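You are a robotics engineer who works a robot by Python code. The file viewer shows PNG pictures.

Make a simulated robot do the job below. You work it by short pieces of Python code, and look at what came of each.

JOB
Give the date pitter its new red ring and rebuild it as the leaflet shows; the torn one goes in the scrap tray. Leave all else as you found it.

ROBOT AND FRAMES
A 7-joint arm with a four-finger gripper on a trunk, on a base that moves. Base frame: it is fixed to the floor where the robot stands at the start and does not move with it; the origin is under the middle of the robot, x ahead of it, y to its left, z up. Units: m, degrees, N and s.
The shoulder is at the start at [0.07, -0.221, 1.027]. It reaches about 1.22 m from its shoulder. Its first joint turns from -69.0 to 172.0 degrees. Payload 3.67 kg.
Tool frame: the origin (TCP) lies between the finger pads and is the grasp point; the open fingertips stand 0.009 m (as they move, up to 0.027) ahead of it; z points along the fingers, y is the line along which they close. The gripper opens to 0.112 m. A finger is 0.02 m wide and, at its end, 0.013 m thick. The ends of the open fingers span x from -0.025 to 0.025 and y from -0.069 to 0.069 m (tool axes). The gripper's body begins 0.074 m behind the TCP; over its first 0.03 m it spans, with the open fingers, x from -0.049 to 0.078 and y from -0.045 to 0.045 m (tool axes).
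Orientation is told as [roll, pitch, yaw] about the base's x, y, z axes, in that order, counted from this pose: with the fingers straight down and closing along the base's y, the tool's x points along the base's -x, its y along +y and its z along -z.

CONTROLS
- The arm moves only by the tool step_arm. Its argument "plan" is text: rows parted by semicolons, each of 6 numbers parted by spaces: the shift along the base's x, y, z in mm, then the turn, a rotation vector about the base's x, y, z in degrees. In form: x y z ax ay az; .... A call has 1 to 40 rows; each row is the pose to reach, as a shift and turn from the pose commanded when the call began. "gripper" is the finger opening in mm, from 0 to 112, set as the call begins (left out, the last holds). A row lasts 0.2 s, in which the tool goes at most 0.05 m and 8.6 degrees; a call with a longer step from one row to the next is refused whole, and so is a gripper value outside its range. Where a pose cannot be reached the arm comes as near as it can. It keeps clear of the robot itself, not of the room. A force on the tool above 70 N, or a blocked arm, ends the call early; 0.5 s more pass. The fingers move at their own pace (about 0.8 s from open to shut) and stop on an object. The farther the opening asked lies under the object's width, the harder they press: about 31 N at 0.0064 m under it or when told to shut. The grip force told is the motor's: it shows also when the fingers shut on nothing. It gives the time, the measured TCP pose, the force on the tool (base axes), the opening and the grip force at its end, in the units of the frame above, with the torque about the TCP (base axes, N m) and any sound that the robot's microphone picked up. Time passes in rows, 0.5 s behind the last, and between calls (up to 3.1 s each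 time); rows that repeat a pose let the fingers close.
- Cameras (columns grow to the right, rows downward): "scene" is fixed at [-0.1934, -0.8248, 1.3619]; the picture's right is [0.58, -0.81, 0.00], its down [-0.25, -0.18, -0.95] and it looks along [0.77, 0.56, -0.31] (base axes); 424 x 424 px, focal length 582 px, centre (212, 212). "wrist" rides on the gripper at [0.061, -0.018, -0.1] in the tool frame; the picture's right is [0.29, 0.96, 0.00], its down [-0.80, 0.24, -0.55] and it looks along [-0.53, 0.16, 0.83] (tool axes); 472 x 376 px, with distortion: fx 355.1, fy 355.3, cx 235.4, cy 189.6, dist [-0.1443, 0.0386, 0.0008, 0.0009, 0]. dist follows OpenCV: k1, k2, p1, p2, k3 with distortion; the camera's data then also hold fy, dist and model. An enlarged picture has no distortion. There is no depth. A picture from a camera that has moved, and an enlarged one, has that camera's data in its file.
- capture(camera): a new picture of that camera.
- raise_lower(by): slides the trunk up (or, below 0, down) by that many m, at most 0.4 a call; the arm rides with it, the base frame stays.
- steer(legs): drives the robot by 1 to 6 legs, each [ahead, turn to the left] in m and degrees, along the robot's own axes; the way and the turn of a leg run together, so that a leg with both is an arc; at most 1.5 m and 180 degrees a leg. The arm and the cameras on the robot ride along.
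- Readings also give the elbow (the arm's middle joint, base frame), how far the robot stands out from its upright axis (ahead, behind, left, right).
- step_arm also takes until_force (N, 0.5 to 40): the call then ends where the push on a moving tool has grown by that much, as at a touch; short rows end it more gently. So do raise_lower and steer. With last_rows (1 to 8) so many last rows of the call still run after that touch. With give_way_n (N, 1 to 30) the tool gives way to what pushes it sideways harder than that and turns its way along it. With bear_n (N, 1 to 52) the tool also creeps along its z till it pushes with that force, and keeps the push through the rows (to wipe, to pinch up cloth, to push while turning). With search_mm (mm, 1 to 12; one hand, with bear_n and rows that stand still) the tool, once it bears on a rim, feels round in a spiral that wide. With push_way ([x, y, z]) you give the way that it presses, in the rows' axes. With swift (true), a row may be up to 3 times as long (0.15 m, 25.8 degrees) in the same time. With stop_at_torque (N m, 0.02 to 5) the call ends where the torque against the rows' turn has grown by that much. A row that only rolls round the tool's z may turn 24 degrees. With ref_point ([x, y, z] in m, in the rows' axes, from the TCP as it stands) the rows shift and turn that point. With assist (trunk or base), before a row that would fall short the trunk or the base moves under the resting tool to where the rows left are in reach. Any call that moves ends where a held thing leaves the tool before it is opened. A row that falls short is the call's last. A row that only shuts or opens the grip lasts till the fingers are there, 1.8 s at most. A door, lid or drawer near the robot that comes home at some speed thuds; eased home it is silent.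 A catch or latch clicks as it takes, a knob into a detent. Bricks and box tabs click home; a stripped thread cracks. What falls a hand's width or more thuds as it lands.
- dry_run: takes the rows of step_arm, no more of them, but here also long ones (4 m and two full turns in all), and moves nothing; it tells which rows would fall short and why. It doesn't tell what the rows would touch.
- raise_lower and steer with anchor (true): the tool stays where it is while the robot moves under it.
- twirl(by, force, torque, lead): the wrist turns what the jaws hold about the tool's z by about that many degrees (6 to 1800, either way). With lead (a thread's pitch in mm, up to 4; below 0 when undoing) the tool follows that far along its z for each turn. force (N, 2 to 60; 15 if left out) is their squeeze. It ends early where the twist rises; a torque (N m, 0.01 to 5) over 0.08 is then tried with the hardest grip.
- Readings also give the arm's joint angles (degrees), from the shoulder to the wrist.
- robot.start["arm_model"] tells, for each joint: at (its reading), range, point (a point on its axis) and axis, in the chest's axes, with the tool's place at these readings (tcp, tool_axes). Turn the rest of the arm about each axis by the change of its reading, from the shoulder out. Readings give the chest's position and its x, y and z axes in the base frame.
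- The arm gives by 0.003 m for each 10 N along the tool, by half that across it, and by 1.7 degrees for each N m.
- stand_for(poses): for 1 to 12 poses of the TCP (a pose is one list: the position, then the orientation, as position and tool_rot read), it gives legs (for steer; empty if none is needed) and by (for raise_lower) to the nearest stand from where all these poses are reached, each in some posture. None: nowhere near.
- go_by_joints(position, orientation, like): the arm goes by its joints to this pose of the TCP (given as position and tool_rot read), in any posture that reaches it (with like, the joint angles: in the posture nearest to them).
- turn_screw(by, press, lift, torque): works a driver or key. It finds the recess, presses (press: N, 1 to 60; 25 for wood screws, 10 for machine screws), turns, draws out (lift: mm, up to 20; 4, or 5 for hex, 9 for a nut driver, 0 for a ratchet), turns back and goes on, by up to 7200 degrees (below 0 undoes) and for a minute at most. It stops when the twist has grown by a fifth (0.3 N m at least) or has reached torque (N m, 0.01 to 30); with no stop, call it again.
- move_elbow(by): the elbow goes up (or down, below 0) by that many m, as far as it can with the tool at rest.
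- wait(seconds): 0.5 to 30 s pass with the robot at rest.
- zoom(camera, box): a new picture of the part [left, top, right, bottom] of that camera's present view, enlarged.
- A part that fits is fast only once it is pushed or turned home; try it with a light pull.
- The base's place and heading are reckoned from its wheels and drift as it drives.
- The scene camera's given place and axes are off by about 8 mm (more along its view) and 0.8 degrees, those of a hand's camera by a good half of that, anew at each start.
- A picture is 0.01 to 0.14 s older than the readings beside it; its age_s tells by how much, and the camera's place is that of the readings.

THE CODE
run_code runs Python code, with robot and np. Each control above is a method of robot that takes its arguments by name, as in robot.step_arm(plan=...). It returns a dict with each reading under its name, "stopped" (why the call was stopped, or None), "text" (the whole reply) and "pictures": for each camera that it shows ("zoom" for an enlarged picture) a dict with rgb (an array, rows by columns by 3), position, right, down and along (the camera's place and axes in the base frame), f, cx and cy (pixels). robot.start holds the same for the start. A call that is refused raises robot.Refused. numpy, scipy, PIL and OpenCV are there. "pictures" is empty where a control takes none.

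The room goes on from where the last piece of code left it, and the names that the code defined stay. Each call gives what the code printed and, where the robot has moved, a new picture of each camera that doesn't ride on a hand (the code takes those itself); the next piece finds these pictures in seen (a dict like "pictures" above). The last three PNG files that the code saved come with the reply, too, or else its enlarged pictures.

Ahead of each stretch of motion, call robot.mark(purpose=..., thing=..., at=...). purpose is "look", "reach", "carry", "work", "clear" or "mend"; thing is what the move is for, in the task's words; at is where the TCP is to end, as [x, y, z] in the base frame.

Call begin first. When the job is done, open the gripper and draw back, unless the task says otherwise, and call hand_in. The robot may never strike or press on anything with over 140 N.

Request:
begin()

```text
The code runs in /workdir/runs/start0.
t: 0.0
position: [0.6352, 0.0497, 1.1913]
tool_rot: [0.1, 0.0, -0.1]
ft_force: [0.1, 0.3, 0.8]
moment: [0.0, -0.04, 0.02]
opening: 0.1122
grasp_force: 0.1
joint angles: [168.0, -6.4, 24.6, 94.1, 0.7, -72.4, 25.1]
elbow: [0.2116, -0.1482, 1.5226]
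trunk travel left (down, up): [-0.475, 0.365]
robot x, y, heading: [-0.0032, 0.0017, 0.0]
stands out: [0.694, 0.28, 0.3, 0.3]
chest position: [0.0001, -0.001, 1.0268]
chest axes: [[1.0, 0.0, -0.0001], [0.0, 1.0, 0.0001], [0.0001, -0.0001, 1.0]]
at 0 s; pictures: scene
```

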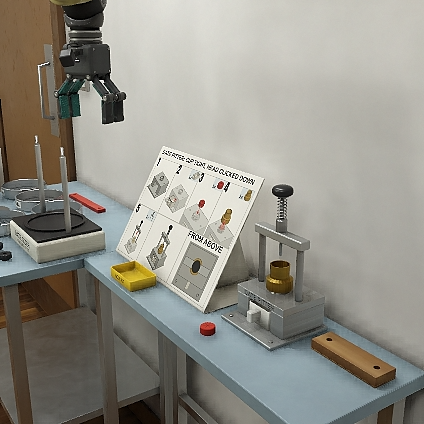

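```python
from PIL import Image
import json
print({k:(v if k not in('pictures',) else None) for k,v in robot.start.items()})
def sv(p,name):
    Image.fromarray(p['rgb']).save(name)
r=robot.zoom(camera='scene',box=[110,140,280,310]); sv(r['pictures']['zoom'],'leaf.png'); print(r['pictures']['zoom']['rgb'].shape)
r=robot.zoom(camera='scene',box=[190,180,360,350]); sv(r['pictures']['zoom'],'pit.png')
r=robot.capture(camera='wrist'); sv(r['pictures']['wrist'],'w.png'); print({k:v for k,v in r['pictures']['wrist'].items() if k!='rgb'})
```

```text
{'stopped': None, 'text': 't: 0.0\nposition: [0.6352, 0.0497, 1.1913]\ntool_rot: [0.1, 0.0, -0.1]\nft_force: [0.1, 0.3, 0.8]\nmoment: [0.0, -0.04, 0.02]\nopening: 0.1122\ngrasp_force: 0.1\njoint angles: [168.0, -6.4, 24.6, 94.1, 0.7, -72.4, 25.1]\nelbow: [0.2116, -0.1482, 1.5226]\ntrunk travel left (down, up): [-0.475, 0.365]\nrobot x, y, heading: [-0.0032, 0.0017, 0.0]\nstands out: [0.694, 0.28, 0.3, 0.3]\nchest position: [0.0001, -0.001, 1.0268]\nchest axes: [[1.0, 0.0, -0.0001], [0.0, 1.0, 0.0001], [0.0001, -0.0001, 1.0]]', 't': 0.0, 'position': [0.6352, 0.0497, 1.1913], 'tool_rot': [0.1, 0.0, -0.1], 'ft_force': [0.1, 0.3, 0.8], 'moment': [0.0, -0.04, 0.02], 'opening': 0.1122, 'grasp_force': 0.1, 'joint angles': [168.0, -6.4, 24.6, 94.1, 0.7, -72.4, 25.1], 'elbow': [0.2116, -0.1482, 1.5226], 'trunk travel left (down, up)': [-0.475, 0.365], 'robot x, y, heading': [-0.0032, 0.0017, 0.0], 'stands out': [0.694, 0.28, 0.3, 0.3], 'chest position': [0.0001, -0.001, 1.0268], 'chest axes': [[1.0, 0.0, -0.0001], [0.0, 1.0, 0.0001], [0.0001, -0.0001, 1.0]], 'pictures': None, 'arm_model': {'at': [167.96, -6.35, 24.58, 94.07, 0.7, -72.36, 25.12], 'range': [[-66.0, 170.0], [-23.0, 147.0], [-147.0, 147.0], [2.0, 144.0], [-164.0, 164.0], [-115.0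, 115.0], [-172.0, 172.0]], 'point': [[0.0699, -0.136, 0.0001], [0.0699, -0.2213, 0.0001], [0.1022, -0.204, 0.1518], [0.2097, -0.1486, 0.497], [0.3521, -0.0814, 0.4853], [0.6338, 0.0507, 0.3864], [0.6338, 0.0507, 0.3314]], 'axis': [[0.0, -1.0, 0.0001], [0.978, 0.0, -0.2084], [0.2071, 0.1108, 0.972], [-0.4278, 0.9038, -0.0118], [0.8629, 0.4045, -0.303], [0.4245, -0.9054, 0.0002], [0.0001, -0.0001, -1.0]], 'slides': [False, False, False, False, False, False, False], 'tcp': [0.6338, 0.0506, 0.1649], 'tool_axes': [[-1.0, 0.0, -0.0001], [0.0, 1.0, -0.0001], [0.0001, -0.0001, -1.0]]}}
(424, 424, 3)
{'position': array([0.5735, 0.0324, 1.291 ]), 'right': array([-2.889e-01,  9.574e-01, -1.000e-04]), 'down': array([0.7969, 0.2405, 0.5541]), 'along': array([ 0.5305,  0.1599, -0.8325]), 'f': 355.1, 'cx': 235.4, 'cy': 189.6, 'fy': 355.3, 'dist': array([-0.1443,  0.0386,  0.0008,  0.0009,  0.    ]), 'model': 'radial', 'age_s': 0.045}
at 0 s; pictures: leaf.png, pit.png, w.png
```

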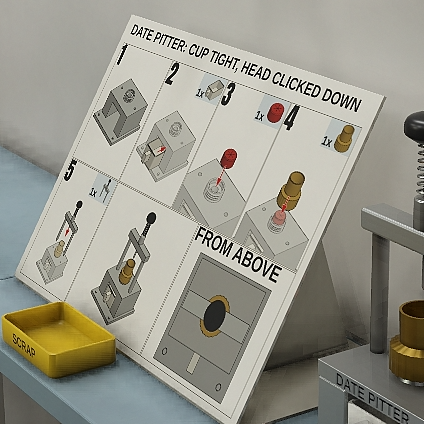

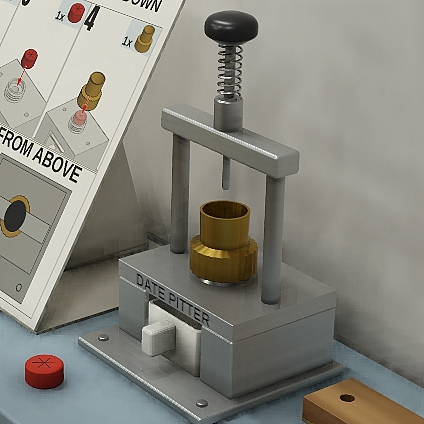

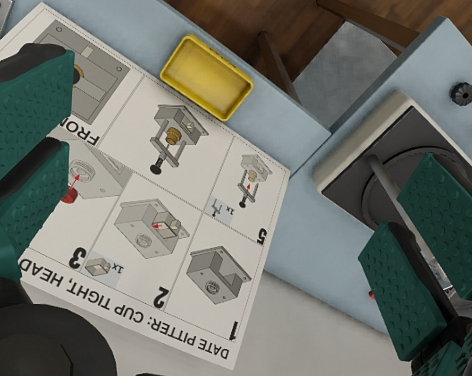

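```python
def z(cam,box,name,scale=2):
    r=robot.zoom(camera=cam,box=box); p=r['pictures']['zoom']
    im=Image.fromarray(p['rgb']); im=im.resize((im.width*scale,im.height*scale),Image.LANCZOS); im.save(name); return p
p=z('scene',[140,150,215,225],'a.png');p=z('scene',[175,170,255,250],'b.png');p=z('scene',[115,200,190,275],'c.png')
print({k:v for k,v in p.items() if k!='rgb'})
```

```text
{'position': array([-0.1934, -0.8248,  1.3619]), 'right': array([ 0.584 , -0.8118,  0.    ]), 'down': array([-0.252 , -0.1813, -0.9506]), 'along': array([ 0.7717,  0.5551, -0.3104]), 'f': 3292.9, 'cx': 548.4, 'cy': 67.8, 'age_s': 0.062}
at 0 s; pictures: a.png, b.png, c.png
```

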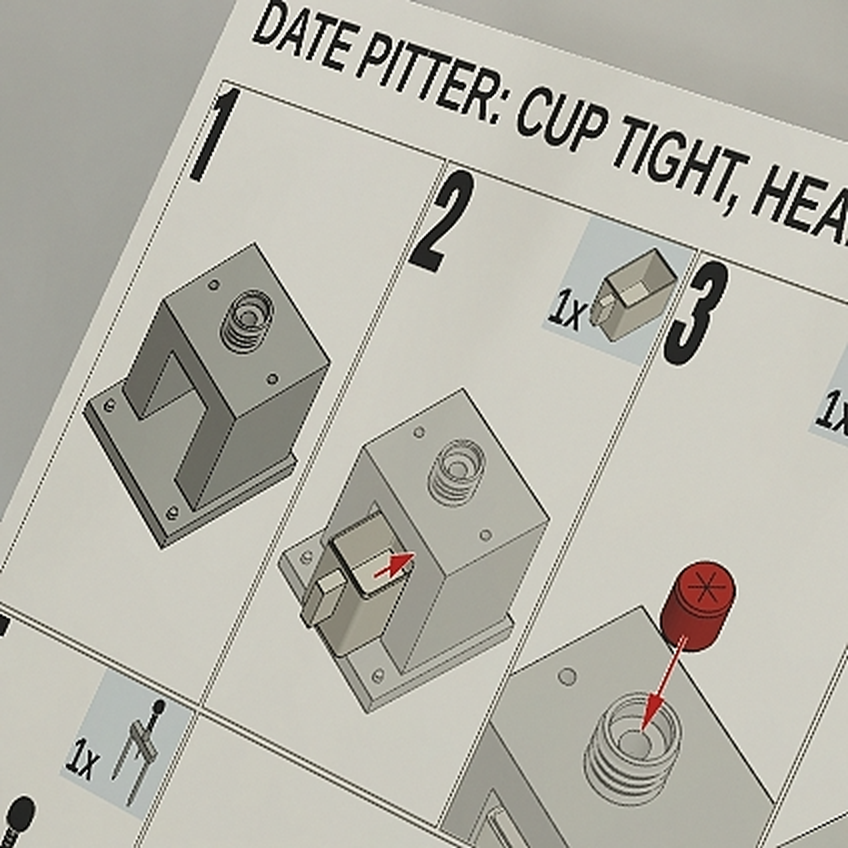

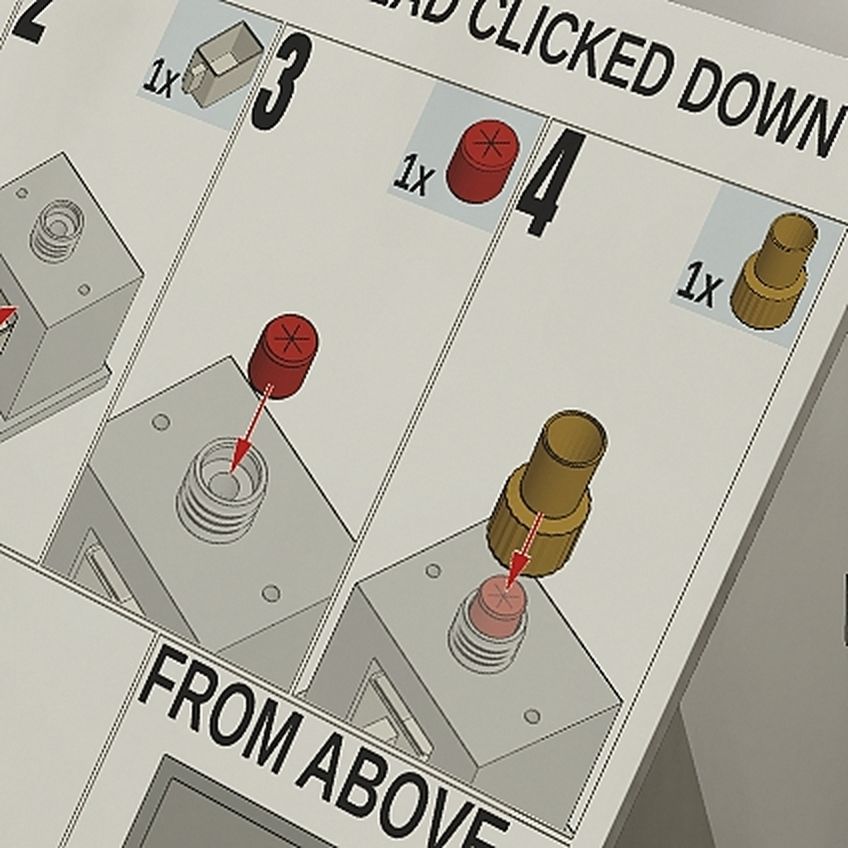

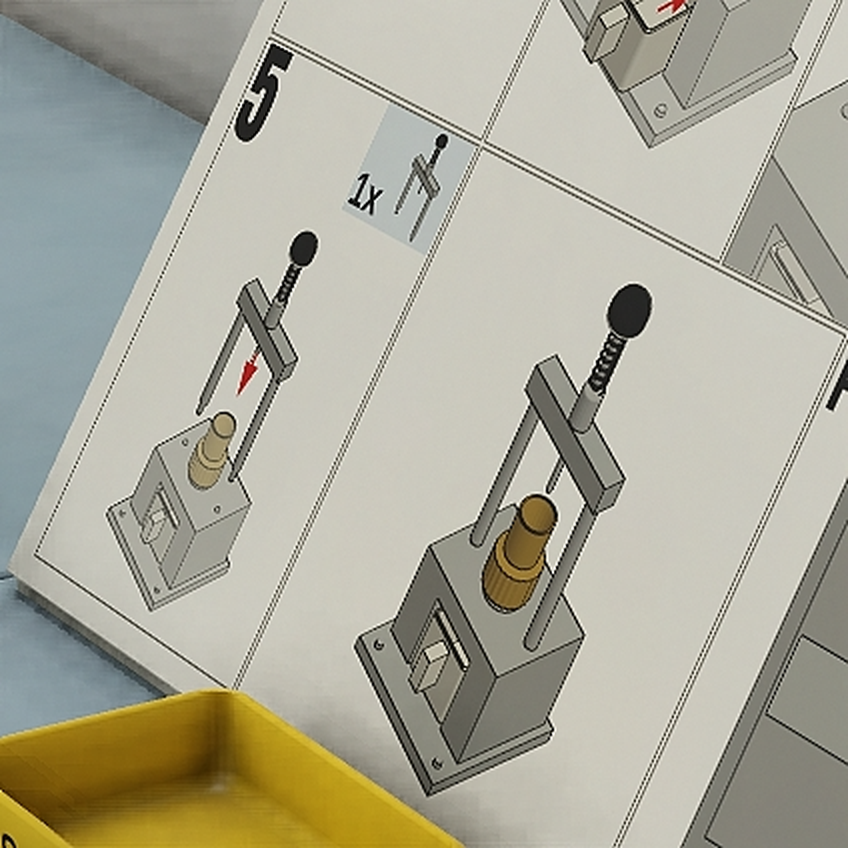

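```python
def z(cam,box,name,scale=2,rot=0):
    r=robot.zoom(camera=cam,box=box); p=r['pictures']['zoom']
    im=Image.fromarray(p['rgb']); im=im.resize((im.width*scale,im.height*scale),Image.LANCZOS)
    if rot: im=im.rotate(rot,expand=True)
    im.save(name); return p
p=z('wrist',[70,180,270,340],'a.png',rot=180);p=z('wrist',[120,85,295,225],'b.png',rot=180);p=z('wrist',[20,40,150,220],'c.png',rot=180)
print({k:v for k,v in p.items() if k!='rgb'},p['rgb'].shape)
```

```text
{'position': array([0.5735, 0.0324, 1.291 ]), 'right': array([-2.889e-01,  9.574e-01, -1.000e-04]), 'down': array([0.7969, 0.2405, 0.5541]), 'along': array([ 0.5305,  0.1599, -0.8325]), 'f': 687.0, 'cx': 515.1, 'cy': 314.3, 'age_s': 0.045} (376, 472, 3)
at 0 s; pictures: a.png, b.png, c.png
```

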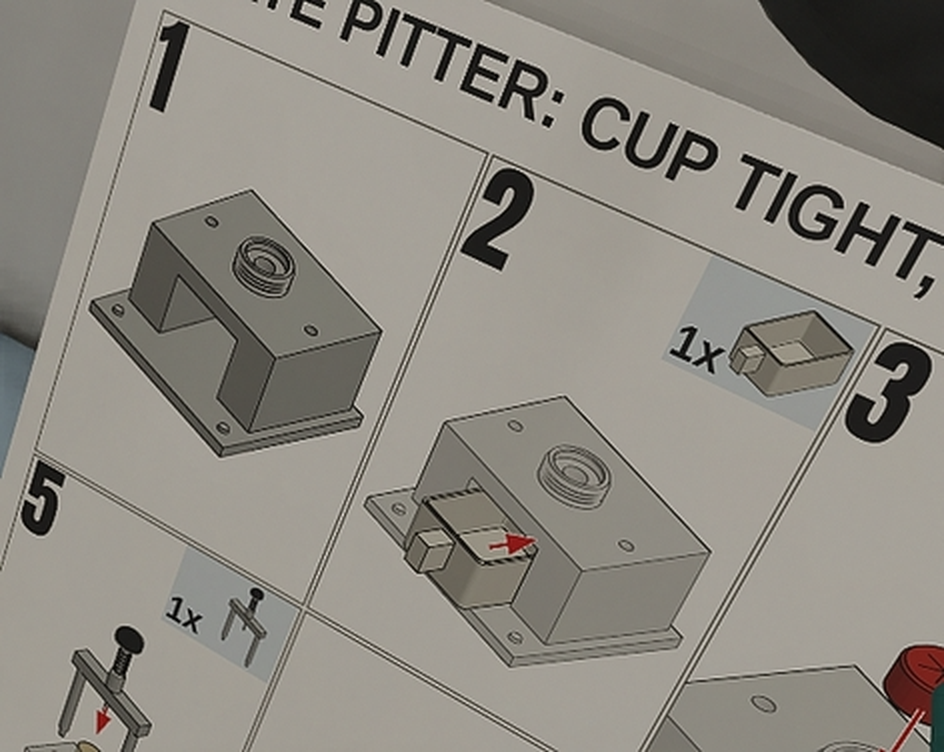

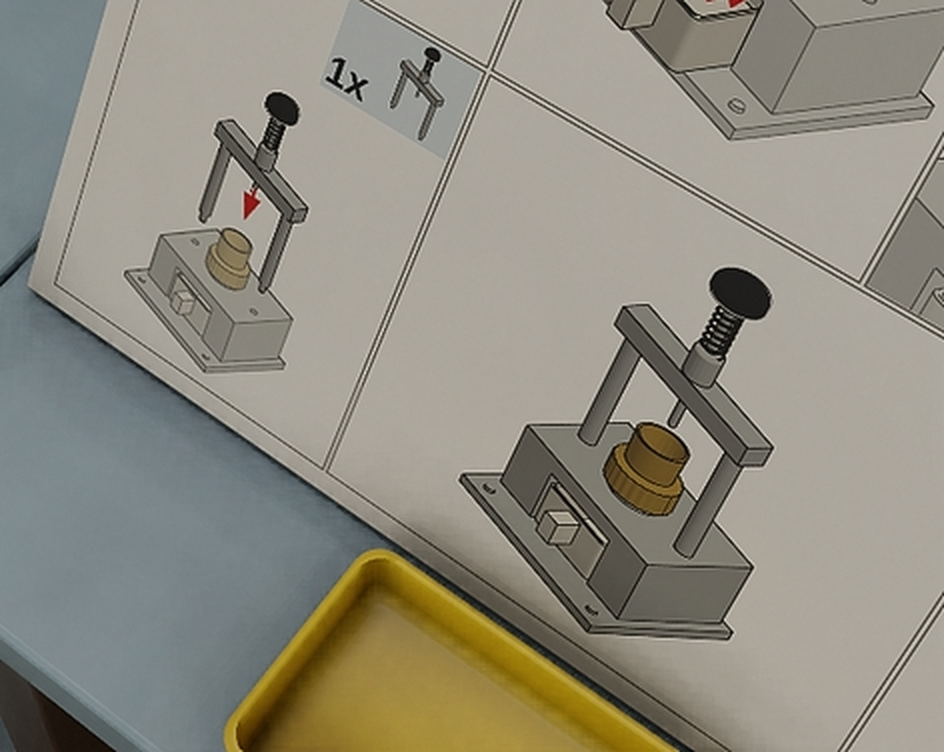

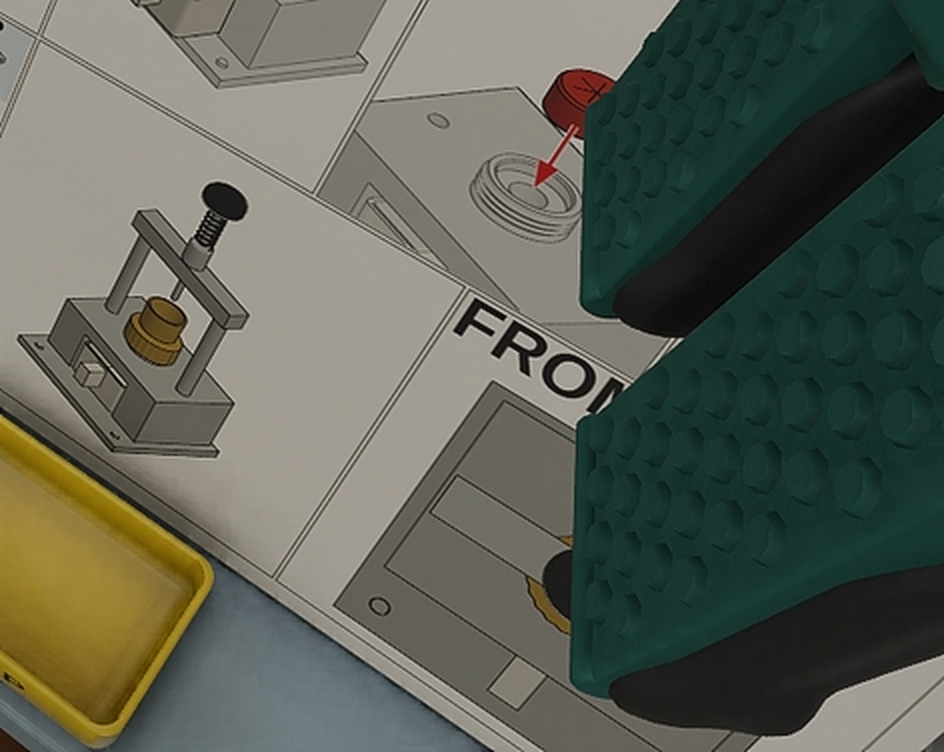

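```python
pA=z('scene',[215,255,330,370],'a.png');pB=z('scene',[245,180,325,290],'b.png');pC=z('scene',[300,310,410,420],'c.png')
for p in(pA,pB,pC):print({k:v for k,v in p.items() if k!='rgb'},p['rgb'].shape)
```

```text
{'position': array([-0.1934, -0.8248,  1.3619]), 'right': array([ 0.584 , -0.8118,  0.    ]), 'down': array([-0.252 , -0.1813, -0.9506]), 'along': array([ 0.7717,  0.5551, -0.3104]), 'f': 2147.5, 'cx': -11.1, 'cy': -158.5, 'age_s': 0.062} (424, 424, 3)
{'position': array([-0.1934, -0.8248,  1.3619]), 'right': array([ 0.584 , -0.8118,  0.    ]), 'down': array([-0.252 , -0.1813, -0.9506]), 'along': array([ 0.7717,  0.5551, -0.3104]), 'f': 2245.1, 'cx': -69.4, 'cy': 123.3, 'age_s': 0.062} (424, 424, 3)
{'position': array([-0.1934, -0.8248,  1.3619]), 'right': array([ 0.584 , -0.8118,  0.    ]), 'down': array([-0.252 , -0.1813, -0.9506]), 'along': array([ 0.7717,  0.5551, -0.3104]), 'f': 2245.1, 'cx': -339.2, 'cy': -377.7, 'age_s': 0.062} (424, 424, 3)
at 0 s; pictures: a.png, b.png, c.png
```

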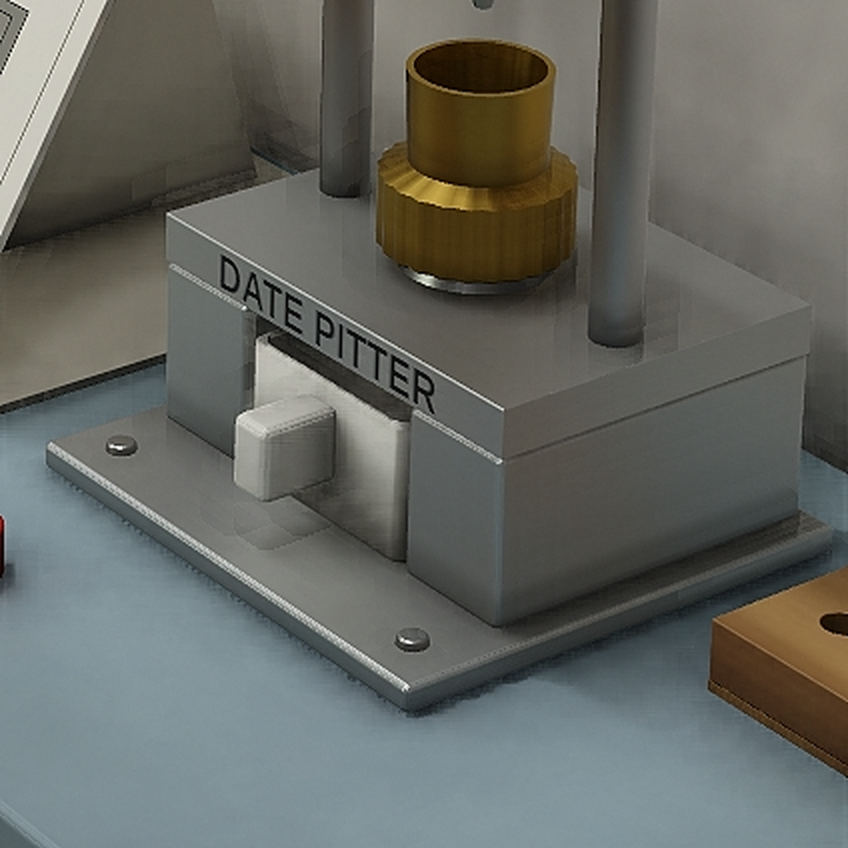

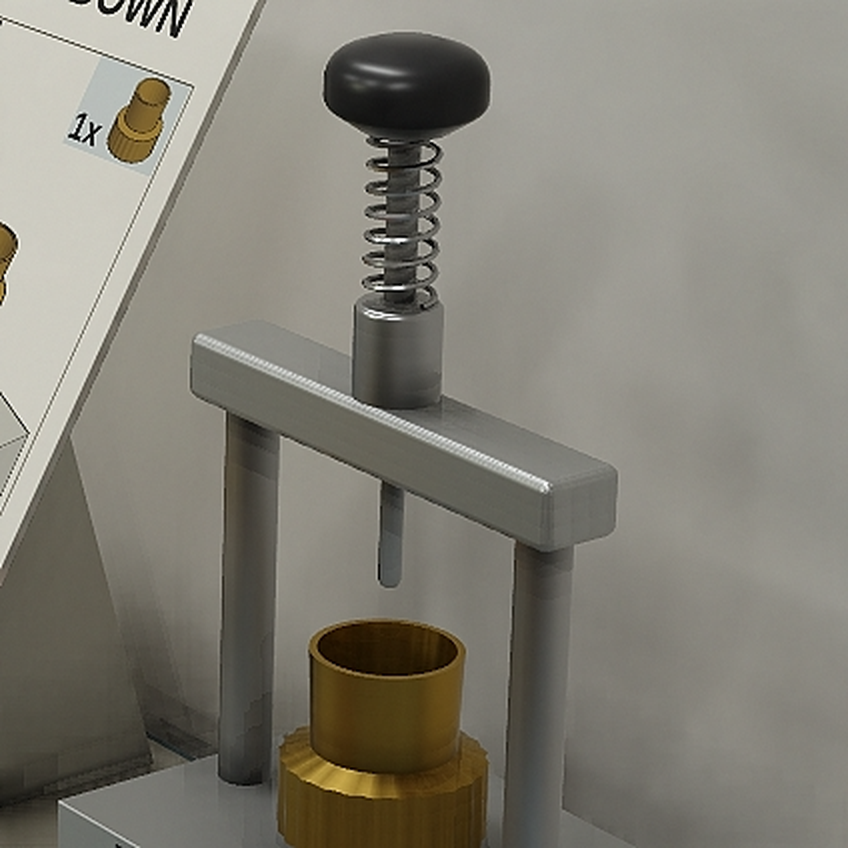

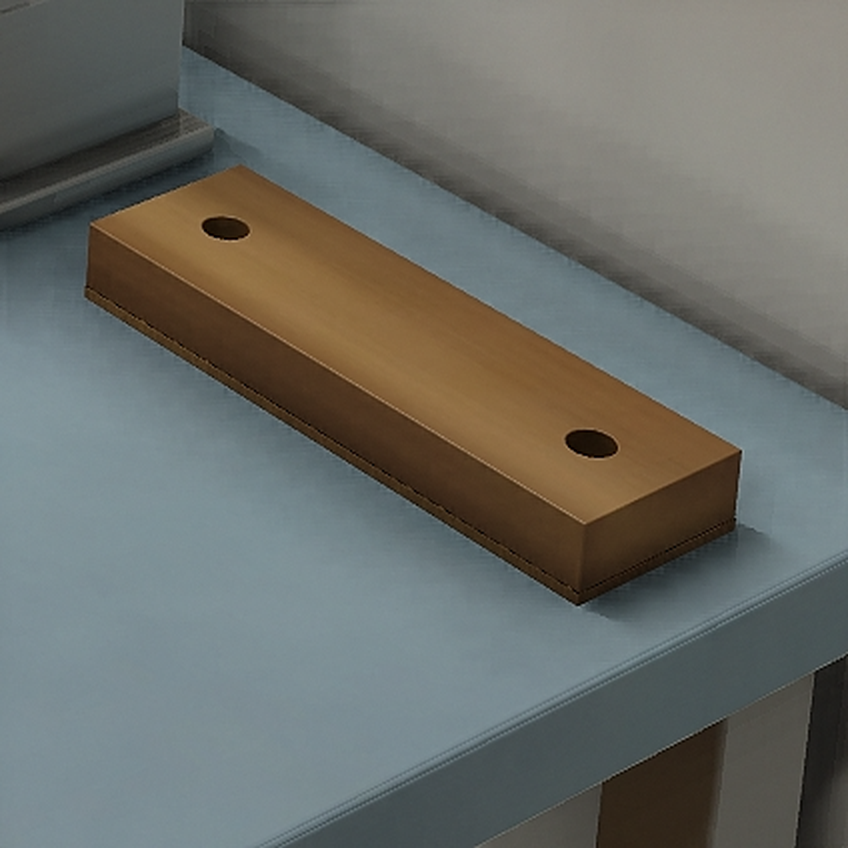

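```python
import cv2
def ray(p,u,v):
    if 'dist' in p and p.get('dist') is not None:
        K=np.array([[p['f'],0,p['cx']],[0,p['fy'],p['cy']],[0,0,1]])
        x,y=cv2.undistortPoints(np.array([[[u,v]]],float),K,np.array(p['dist'])).ravel()
    else:
        x=(u-p['cx'])/p['f'];y=(v-p['cy'])/p.get('fy',p['f'])
    d=x*np.array(p['right'])+y*np.array(p['down'])+np.array(p['along'])
    return np.array(p['position']),d/np.linalg.norm(d)
def tri(rays):
    A=np.zeros((3,3));b=np.zeros(3)
    for o,d in rays:
        M=np.eye(3)-np.outer(d,d);A+=M;b+=M@o
    X=np.linalg.solve(A,b)
    return X,[np.linalg.norm(np.cross(X-o,d)) for o,d in rays]
def onz(p,u,v,zz):
    o,d=ray(p,u,v);return o+d*(zz-o[2])/d[2]
def proj(p,X):
    X=np.array(X)-p['position'];x=X@p['right']/(X@p['along']);y=X@p['down']/(X@p['along'])
    if p.get('dist') is not None:
        k1,k2,p1,p2,k3=p['dist'];r2=x*x+y*y;s=1+k1*r2+k2*r2*r2
        x,y=x*s+2*p1*x*y+p2*(r2+2*x*x),y*s+p1*(r2+2*y*y)+2*p2*x*y
    return np.array([p['cx']+p['f']*x,p['cy']+p.get('fy',p['f'])*y])
pS=z('scene',[100,225,180,305],'a.png');pW=z('wrist',[150,20,330,190],'b.png')
pR=z('scene',[185,305,230,350],'c.png')
```

```text
at 0 s; pictures: a.png, b.png, c.png
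```

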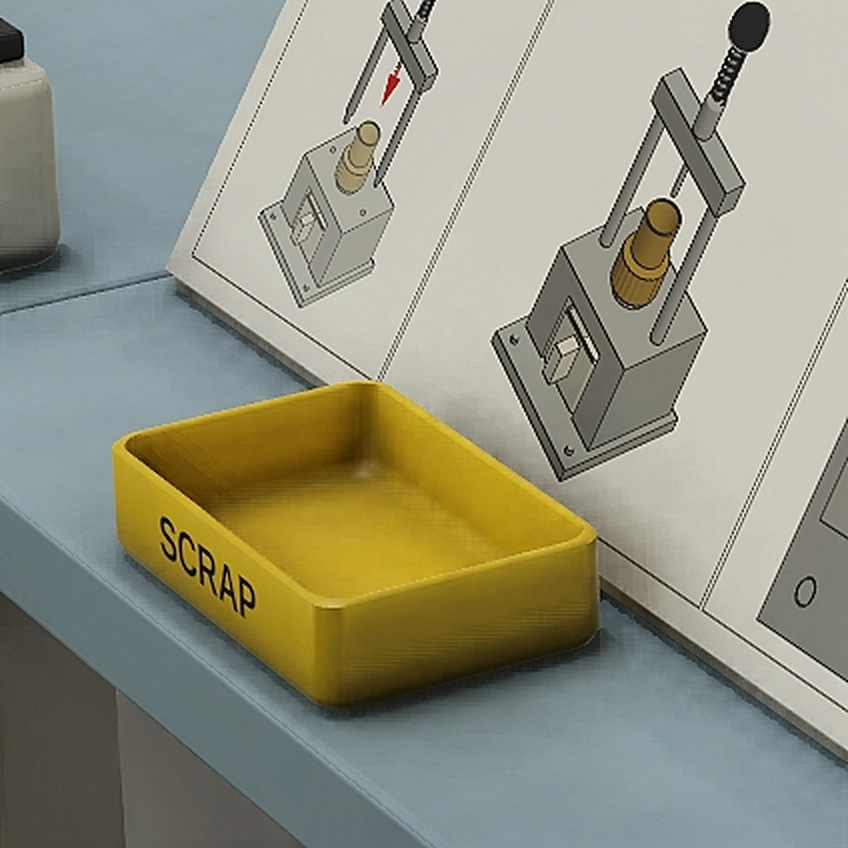

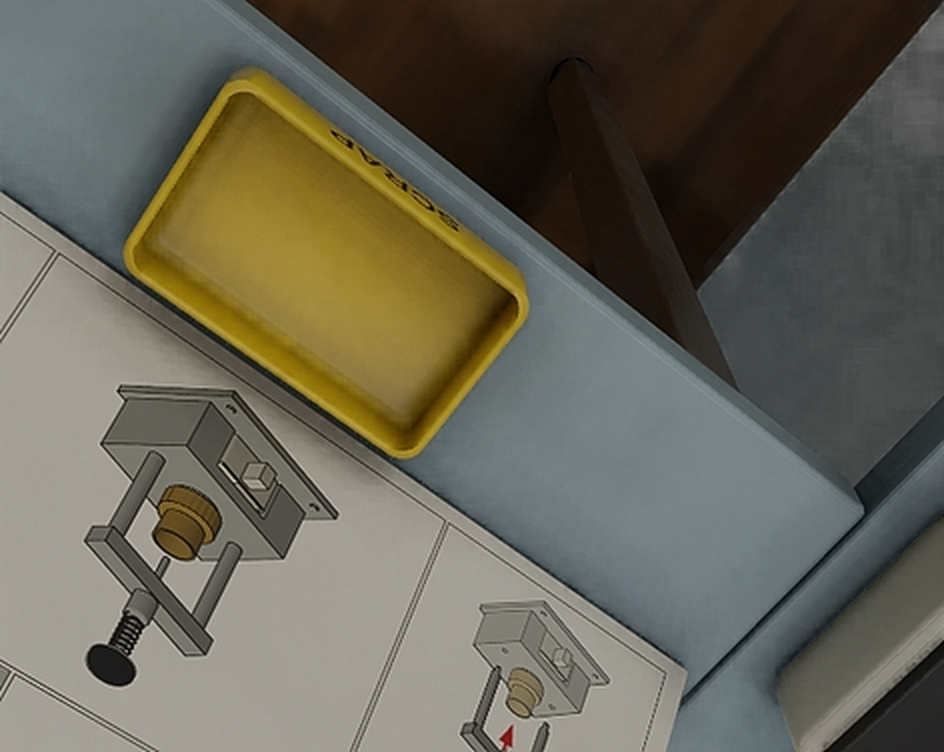

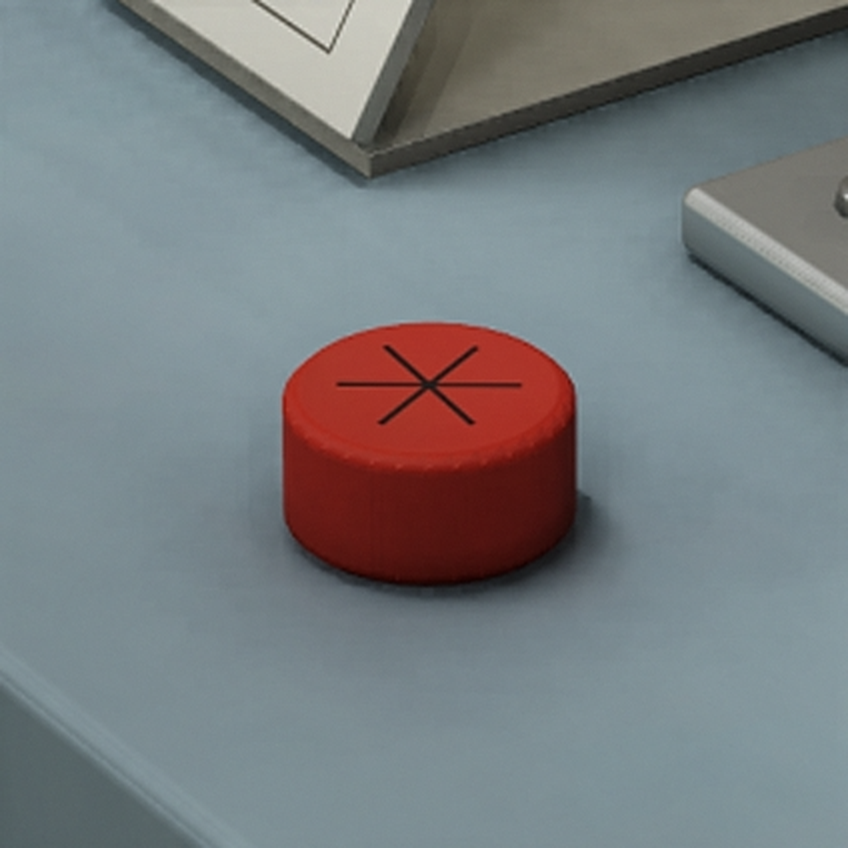

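```python
def R2(p,u,v): return ray(p,u/2-0.25+0.0,v/2-0.25)
def R2(p,u,v): return ray(p,u/2,v/2)
pairs={'leafcorner':((167,268),(686,669)),'frame':((193,255),(666,672)),'div':((703,607),(57,252)),'tray_nl':((116,442),(526,308)),'tray_fl':((366,382),(403,456)),'tray_fr':((594,531),(126,262)),'tray_nr':((328,604),(238,83)), 'bolt':((569,451),(231,408))}
for k,(a,b) in pairs.items():
    X,e=tri([R2(pS,*a),R2(pW,*b)]);print(k,X.round(4),np.round(e,4))
```

```text
leafcorner [0.8227 0.2085 0.7915] [0.0082 0.0082]
frame [0.8233 0.1998 0.797 ] [0.0082 0.0082]
div [ 0.7297 -0.0435  0.8048] [0.009 0.009]
tray_nl [0.702  0.1031 0.8135] [0.0084 0.0084]
tray_fl [0.7592 0.0795 0.8157] [0.0097 0.0097]
tray_fr [ 0.7218 -0.0203  0.819 ] [0.009 0.009]
tray_nr [0.6625 0.0015 0.8172] [0.0085 0.0085]
bolt [0.7604 0.0205 0.8137] [0.0092 0.0092]
at 0 s; pictures: none, as the robot has not moved
```

```python
zt=0.79
def Z(p,u,v,zz): return onz(p,u/2,v/2,zz)
print('plate bottom', [Z(pA,*q,zt).round(4) for q in[(47,466),(408,711),(832,556)]])
def vert(p,uv_bot,zb,uv_top):
    B=Z(p,*uv_bot,zb);o,d=R2(p,*uv_top)
    t=((B-o)[:2]@d[:2])/(d[:2]@d[:2]);return (o+t*d)[2]
zp=vert(pA,(408,711),zt,(408,690));print('plate top',zp)
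zb=vert(pA,(499,626),zp,(504,409));print('body top',zb)
print('body',[Z(pA,*q,zb).round(4) for q in[(167,212),(504,409),(811,305)]])
print('posts',[Z(pA,*q,zb).round(4) for q in[(344,186),(616,335)]])
P1,P2=[Z(pA,*q,zb) for q in[(344,186),(616,335)]];C=(P1+P2)/2;print(C,np.linalg.norm(P1-P2),np.degrees(np.arctan2(*(P1-P2)[1::-1])))
def hz(p,uv,C):
    o,d=R2(p,*uv);t=((C-o)[:2]@d[:2])/(d[:2]@d[:2]);X=o+t*d;return X.round(4), round(t*(d@p['along'])/p['f']/2,6)
for n,p,uv in[('cuptop',pA,(481,66)),('cupshould',pA,(479,160)),('knurltop',pA,(478,176)),('knurlbot',pA,(476,240)),('pin',pB,(390,586)),('bartop',pB,(397,395)),('bushtop',pB,(400,308)),('knobmid',pB,(407,85)),('knobtop',pB,(408,50))]:
    print(n,hz(p,uv,C))
print('ring',Z(pR,430,515,zt),vert(pR,(430,515),zt,(430,385)), hz(pR,(430,385),Z(pR,430,515,zt)))
zw=vert(pC,(578,604),zt,(585,524));print(zw,[Z(pC,*q,zw).round(4) for q in[(226,228),(591,443),(91,224),(585,524),(741,450),(243,165)]])
```

```text
plate bottom [array([ 0.6758, -0.223 ,  0.79  ]), array([ 0.6251, -0.3672,  0.79  ]), array([ 0.7567, -0.4196,  0.79  ])]
plate top 0.7959091634020701
body top 0.8571693456435634
body [array([ 0.7115, -0.238 ,  0.8572]), array([ 0.6644, -0.3694,  0.8572]), array([ 0.7624, -0.4065,  0.8572])]
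posts [array([ 0.7545, -0.2687,  0.8572]), array([ 0.7171, -0.3731,  0.8572])]
[ 0.73575843 -0.32088694  0.85716935] 0.11087631582085603 70.28979467745444
cuptop (array([ 0.7356, -0.3205,  0.9129]), np.float64(0.000265))
cupshould (array([ 0.7358, -0.3209,  0.8858]), np.float64(0.000266))
knurltop (array([ 0.7357, -0.3209,  0.8811]), np.float64(0.000267))
knurlbot (array([ 0.7358, -0.321 ,  0.8624]), np.float64(0.000268))
pin (array([ 0.7356, -0.3206,  0.9296]), np.float64(0.000252))
bartop (array([ 0.7356, -0.3205,  0.9807]), np.float64(0.000248))
bushtop (array([ 0.7355, -0.3204,  1.0036]), np.float64(0.000247))
knobmid (array([ 0.7353, -0.32  ,  1.0608]), np.float64(0.000243))
knobtop (array([ 0.7353, -0.32  ,  1.0696]), np.float64(0.000242))
ring [ 0.61396835 -0.23407007  0.79      ] 0.805014901707093 (array([ 0.614 , -0.2341,  0.805 ]), np.float64(0.000102))
0.8097101836526404 [array([ 0.6948, -0.4501,  0.8097]), array([ 0.6578, -0.5534,  0.8097]), array([ 0.6777, -0.4233,  0.8097]), array([ 0.6276, -0.5635,  0.8097]), array([ 0.6742, -0.5809,  0.8097]), array([ 0.7245, -0.4408,  0.8097])]
at 0 s; pictures: none, as the robot has not moved
```

```python
yaw=-19.7
n=np.array([np.cos(np.radians(yaw)),np.sin(np.radians(yaw)),0]);b=np.array([-n[1],n[0],0])
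for q in[(183,45),(848,408),(270,848),(848,552)]:
    X=Z(pC,*q,zt);print(X.round(3),((X-C)@n).round(3),((X-C)@b).round(3))
X=Z(pA,0,800,zt);print(((X-C)@n).round(3))
print(robot.dry_run(plan='100 -370 -40 0 0 -19.7; 100 -370 -140 0 0 -19.7; 100 -370 -310 0 0 -19.7; 41 -551 -180 0 0 -19.7; -21 -284 -370 0 0 -19.7')['text'])
p=z('scene',[40,0,160,130],'a.png');p=z('wrist',[230,200,472,376],'b.png')
```

```text
[ 0.806 -0.387  0.79 ] 0.089 -0.039
[ 0.736 -0.586  0.79 ] 0.09 -0.25
[ 0.515 -0.544  0.79 ] -0.132 -0.285
[ 0.68  -0.604  0.79 ] 0.043 -0.286
-0.194
every row is in reach
at 0 s; pictures: scene, a.png, b.png
```

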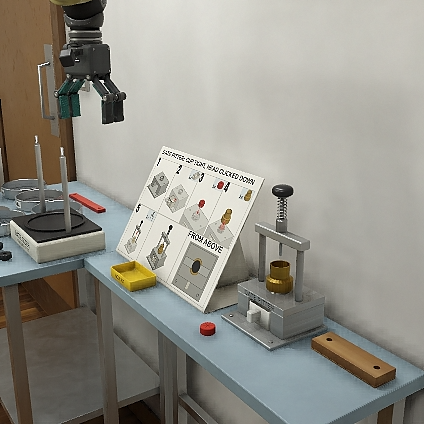

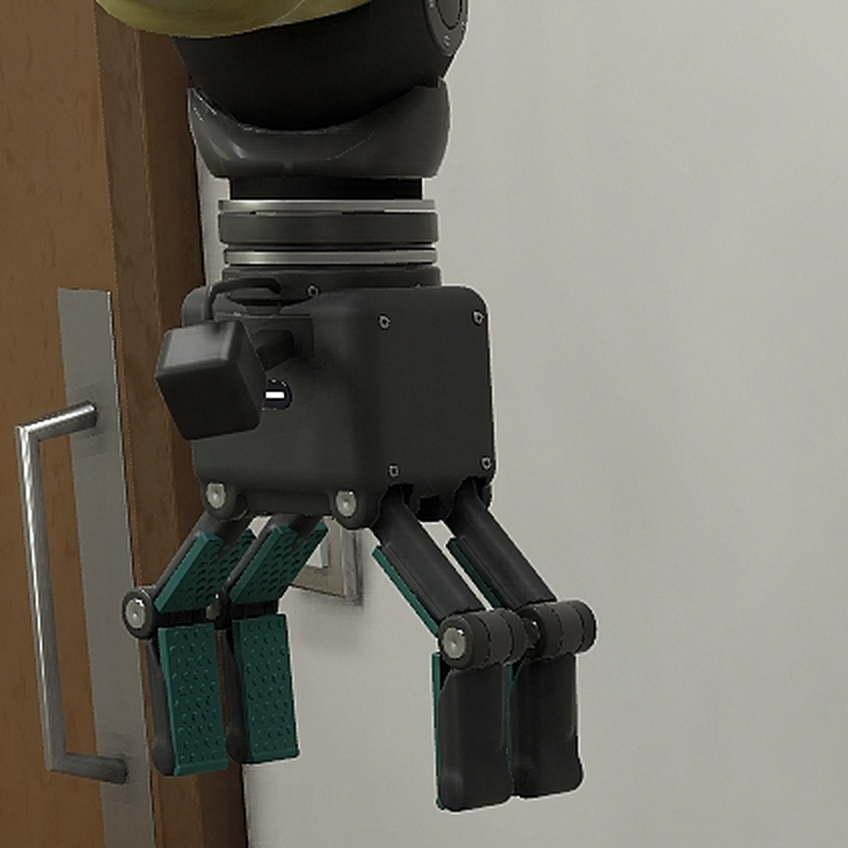

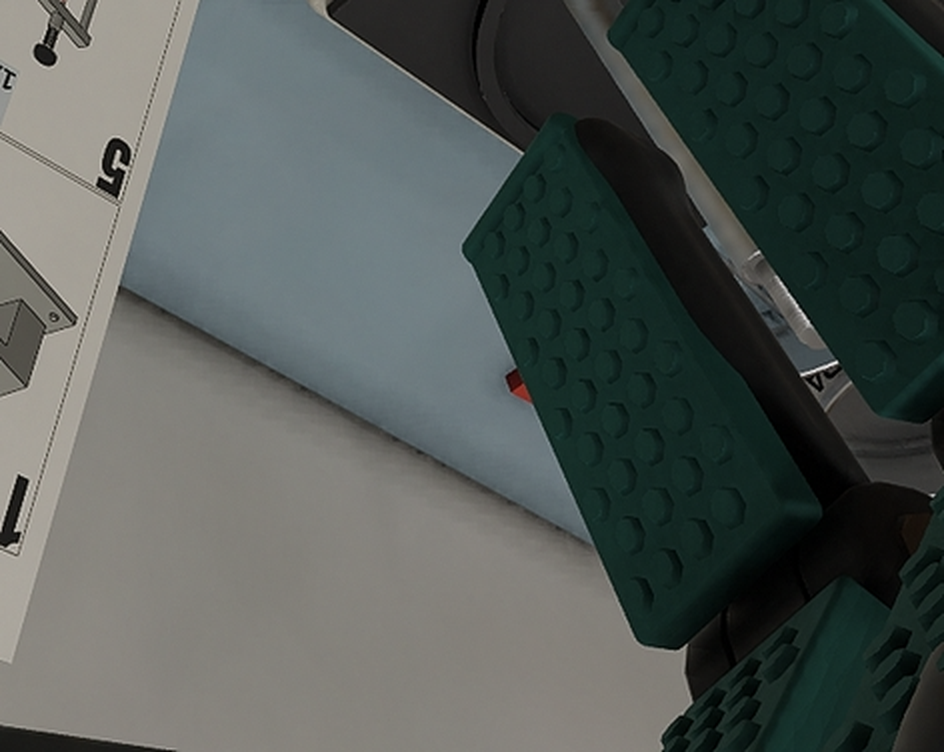

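```python
from scipy.spatial.transform import Rotation as Rot
from scipy.optimize import least_squares
R0=np.diag([-1.,1,-1])
def Rm(rpy): return Rot.from_euler('xyz',rpy,degrees=True)
state={'r':robot.start}
cmd={'p':np.array([0.6352,0.0497,1.1913]),'R':Rm([0.1,0,-0.1])}
def show(r):
    print({k:r.get(k) for k in('t','position','tool_rot','ft_force','moment','opening','grasp_force','stopped')})
    extra=[l for l in r['text'].split('\n') if not l.startswith(('t:','position','tool_rot','ft_force','moment','opening','grasp_force','elbow','trunk','robot x','stands','chest'))]
    print('  ',extra)
def sync(r):
    cmd['p']=np.array(r['position']);cmd['R']=Rm(r['tool_rot'])
def rows_to(poses):
    out=[]
    for p,R in poses:
        d=(np.array(p)-cmd['p'])*1000;rv=(R*cmd['R'].inv()).as_rotvec(degrees=True)
        out.append(' '.join('%.2f'%x for x in list(d)+list(rv)))
    return '; '.join(out)
def path(way,rpy=None,v=0.035,w=6.5,rnd=0.03,nmin=2):
    pts=[cmd['p']]+[np.array(x,float) for x in way]
    dense=[pts[0]]
    for i in range(1,len(pts)-1):
        a,m,c=pts[i-1],pts[i],pts[i+1]
        r1=min(rnd,np.linalg.norm(a-m)/2);r2=min(rnd,np.linalg.norm(c-m)/2)
        s=m+(a-m)/np.linalg.norm(a-m)*r1;e=m+(c-m)/np.linalg.norm(c-m)*r2
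        for t in np.linspace(0,1,12):dense.append((1-t)**2*s+2*t*(1-t)*m+t*t*e)
    dense.append(pts[-1]);dense=np.array(dense)
    L=np.r_[0,np.cumsum(np.linalg.norm(np.diff(dense,axis=0),axis=1))]
    R1=cmd['R'] if rpy is None else Rm(rpy);rv=(R1*cmd['R'].inv()).as_rotvec()
    N=int(max(nmin,np.ceil(L[-1]/v*1.3),np.ceil(np.degrees(np.linalg.norm(rv))/w*1.3)))
    ts=np.arange(1,N+1)/N;s=0.4*ts+0.6*(3*ts**2-2*ts**3)
    return [(np.array([np.interp(x*L[-1],L,dense[:,k]) for k in range(3)]) if L[-1]>1e-9 else pts[-1],Rot.from_rotvec(rv*x)*cmd['R']) for x in s]
def run(poses,**kw):
    r=robot.step_arm(plan=rows_to(poses),**kw);state['r']=r;show(r)
    if r['stopped'] or any(k in kw for k in('bear_n','give_way_n')):sync(r)
    else: cmd['p'],cmd['R']=np.array(poses[-1][0]),poses[-1][1]
    return r
def go(way,rpy=None,v=0.035,w=6.5,rnd=0.03,hold=0,**kw):
    ps=path(way,rpy,v,w,rnd);ps+= [ps[-1]]*hold
    return run(ps,**kw)
shots={}
def zz(cam,box,name,scale=2):
    p=z(cam,box,name+'.png',scale);p=dict(p);p['tcp']=np.array(state['r']['position']);p['rot']=list(state['r']['tool_rot']);p['cam']=cam;shots[name]=p;return p
def cap(name,cam='wrist'):
    r=robot.capture(camera=cam);p=dict(r['pictures'][cam]);p['tcp']=np.array(state['r']['position']);p['rot']=list(state['r']['tool_rot']);p['cam']=cam;shots[name]=p
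    im=Image.fromarray(p['rgb']);im.resize((im.width*2,im.height*2),Image.LANCZOS).save(name+'.png');return p
def PF(nn,bb,zv): return np.array([C[0],C[1],0])+nn*n+bb*b+np.array([0,0,zv])
zz('scene',[50,40,130,130],'g0');zz('wrist',[0,0,472,376],'w0')
robot.mark(purpose='reach',thing='head of the date pitter',at=list(PF(0,0,1.06)))
go([PF(-0.15,0.08,1.17)],[0,0,yaw])
cap('w1')
```

```text
{'t': 2.5, 'position': [0.6182, -0.1952, 1.1694], 'tool_rot': [-0.2, 0.0, -19.7], 'ft_force': [0.9, -0.3, -1.0], 'moment': [-0.05, 0.06, 0.03], 'opening': 0.1122, 'grasp_force': 0.0, 'stopped': None}
   ['joint angles: [169.7, 19.9, 20.8, 106.3, -23.4, -72.2, 45.7]', "joints allow a turn about the tool's z of: [120.0, -250.0]"]
at 2 s; pictures: scene, g0.png, w0.png, w1.png
```

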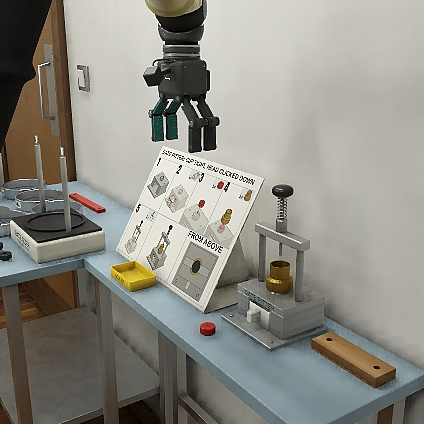

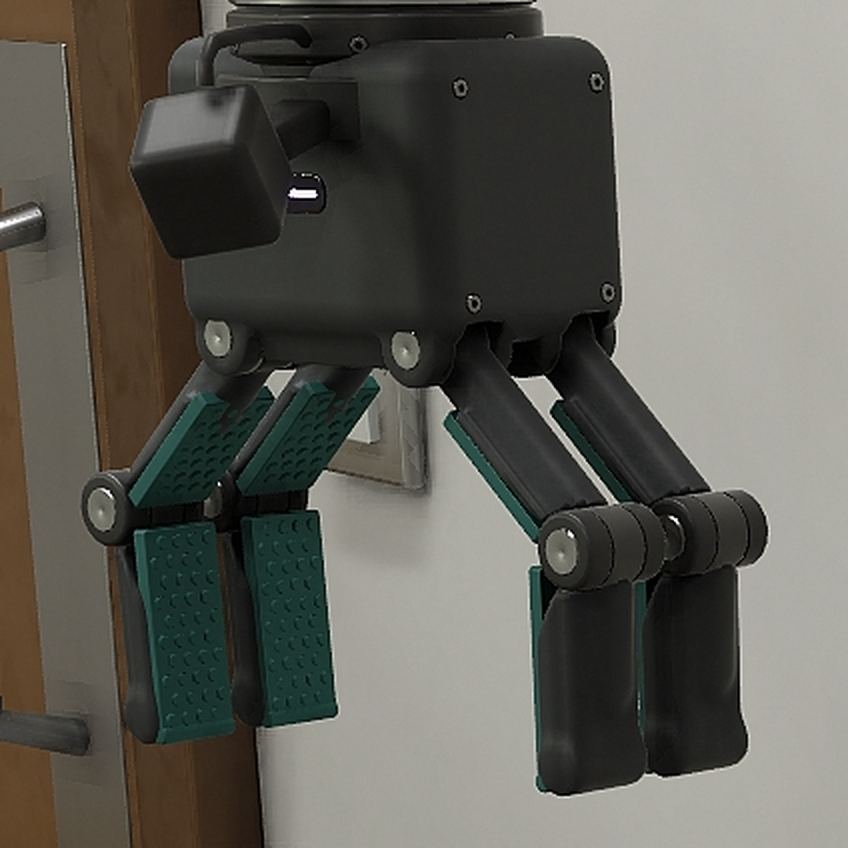

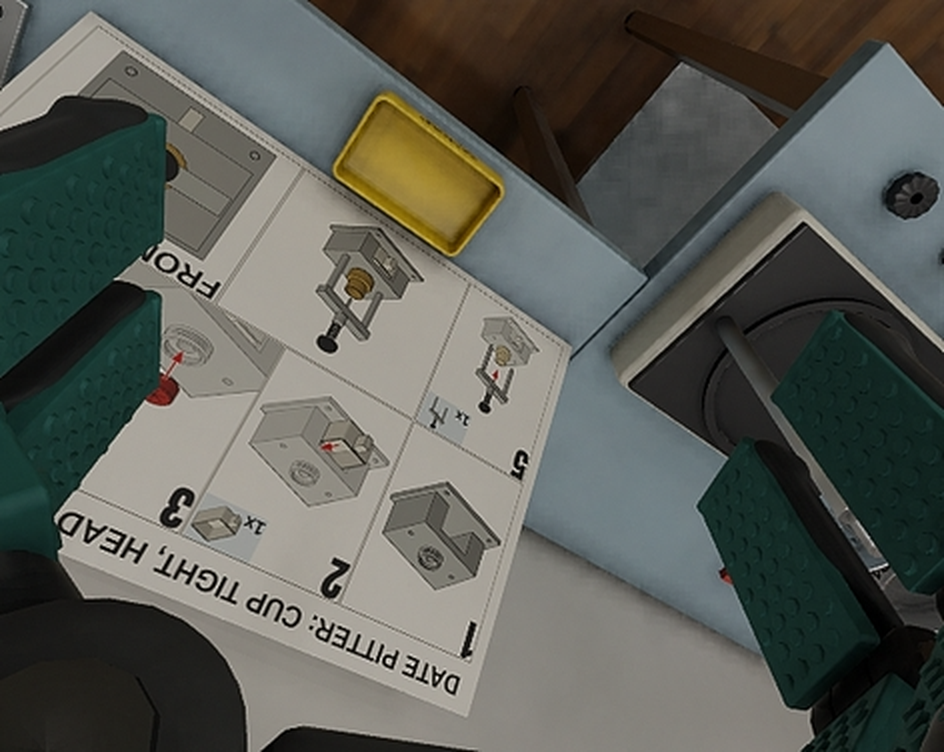

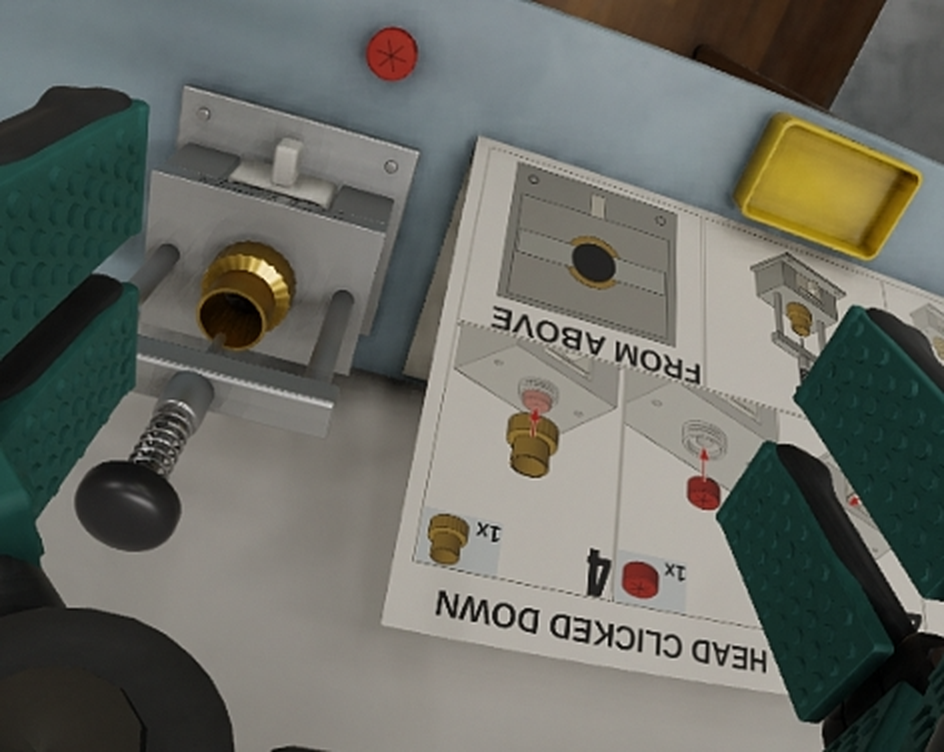

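```python
zz('wrist',[60,5,230,140],'w1a');zz('wrist',[220,55,400,200],'w1b');zz('wrist',[30,110,210,280],'w1c')
```

```text
at 2 s; pictures: w1a.png, w1b.png, w1c.png
```

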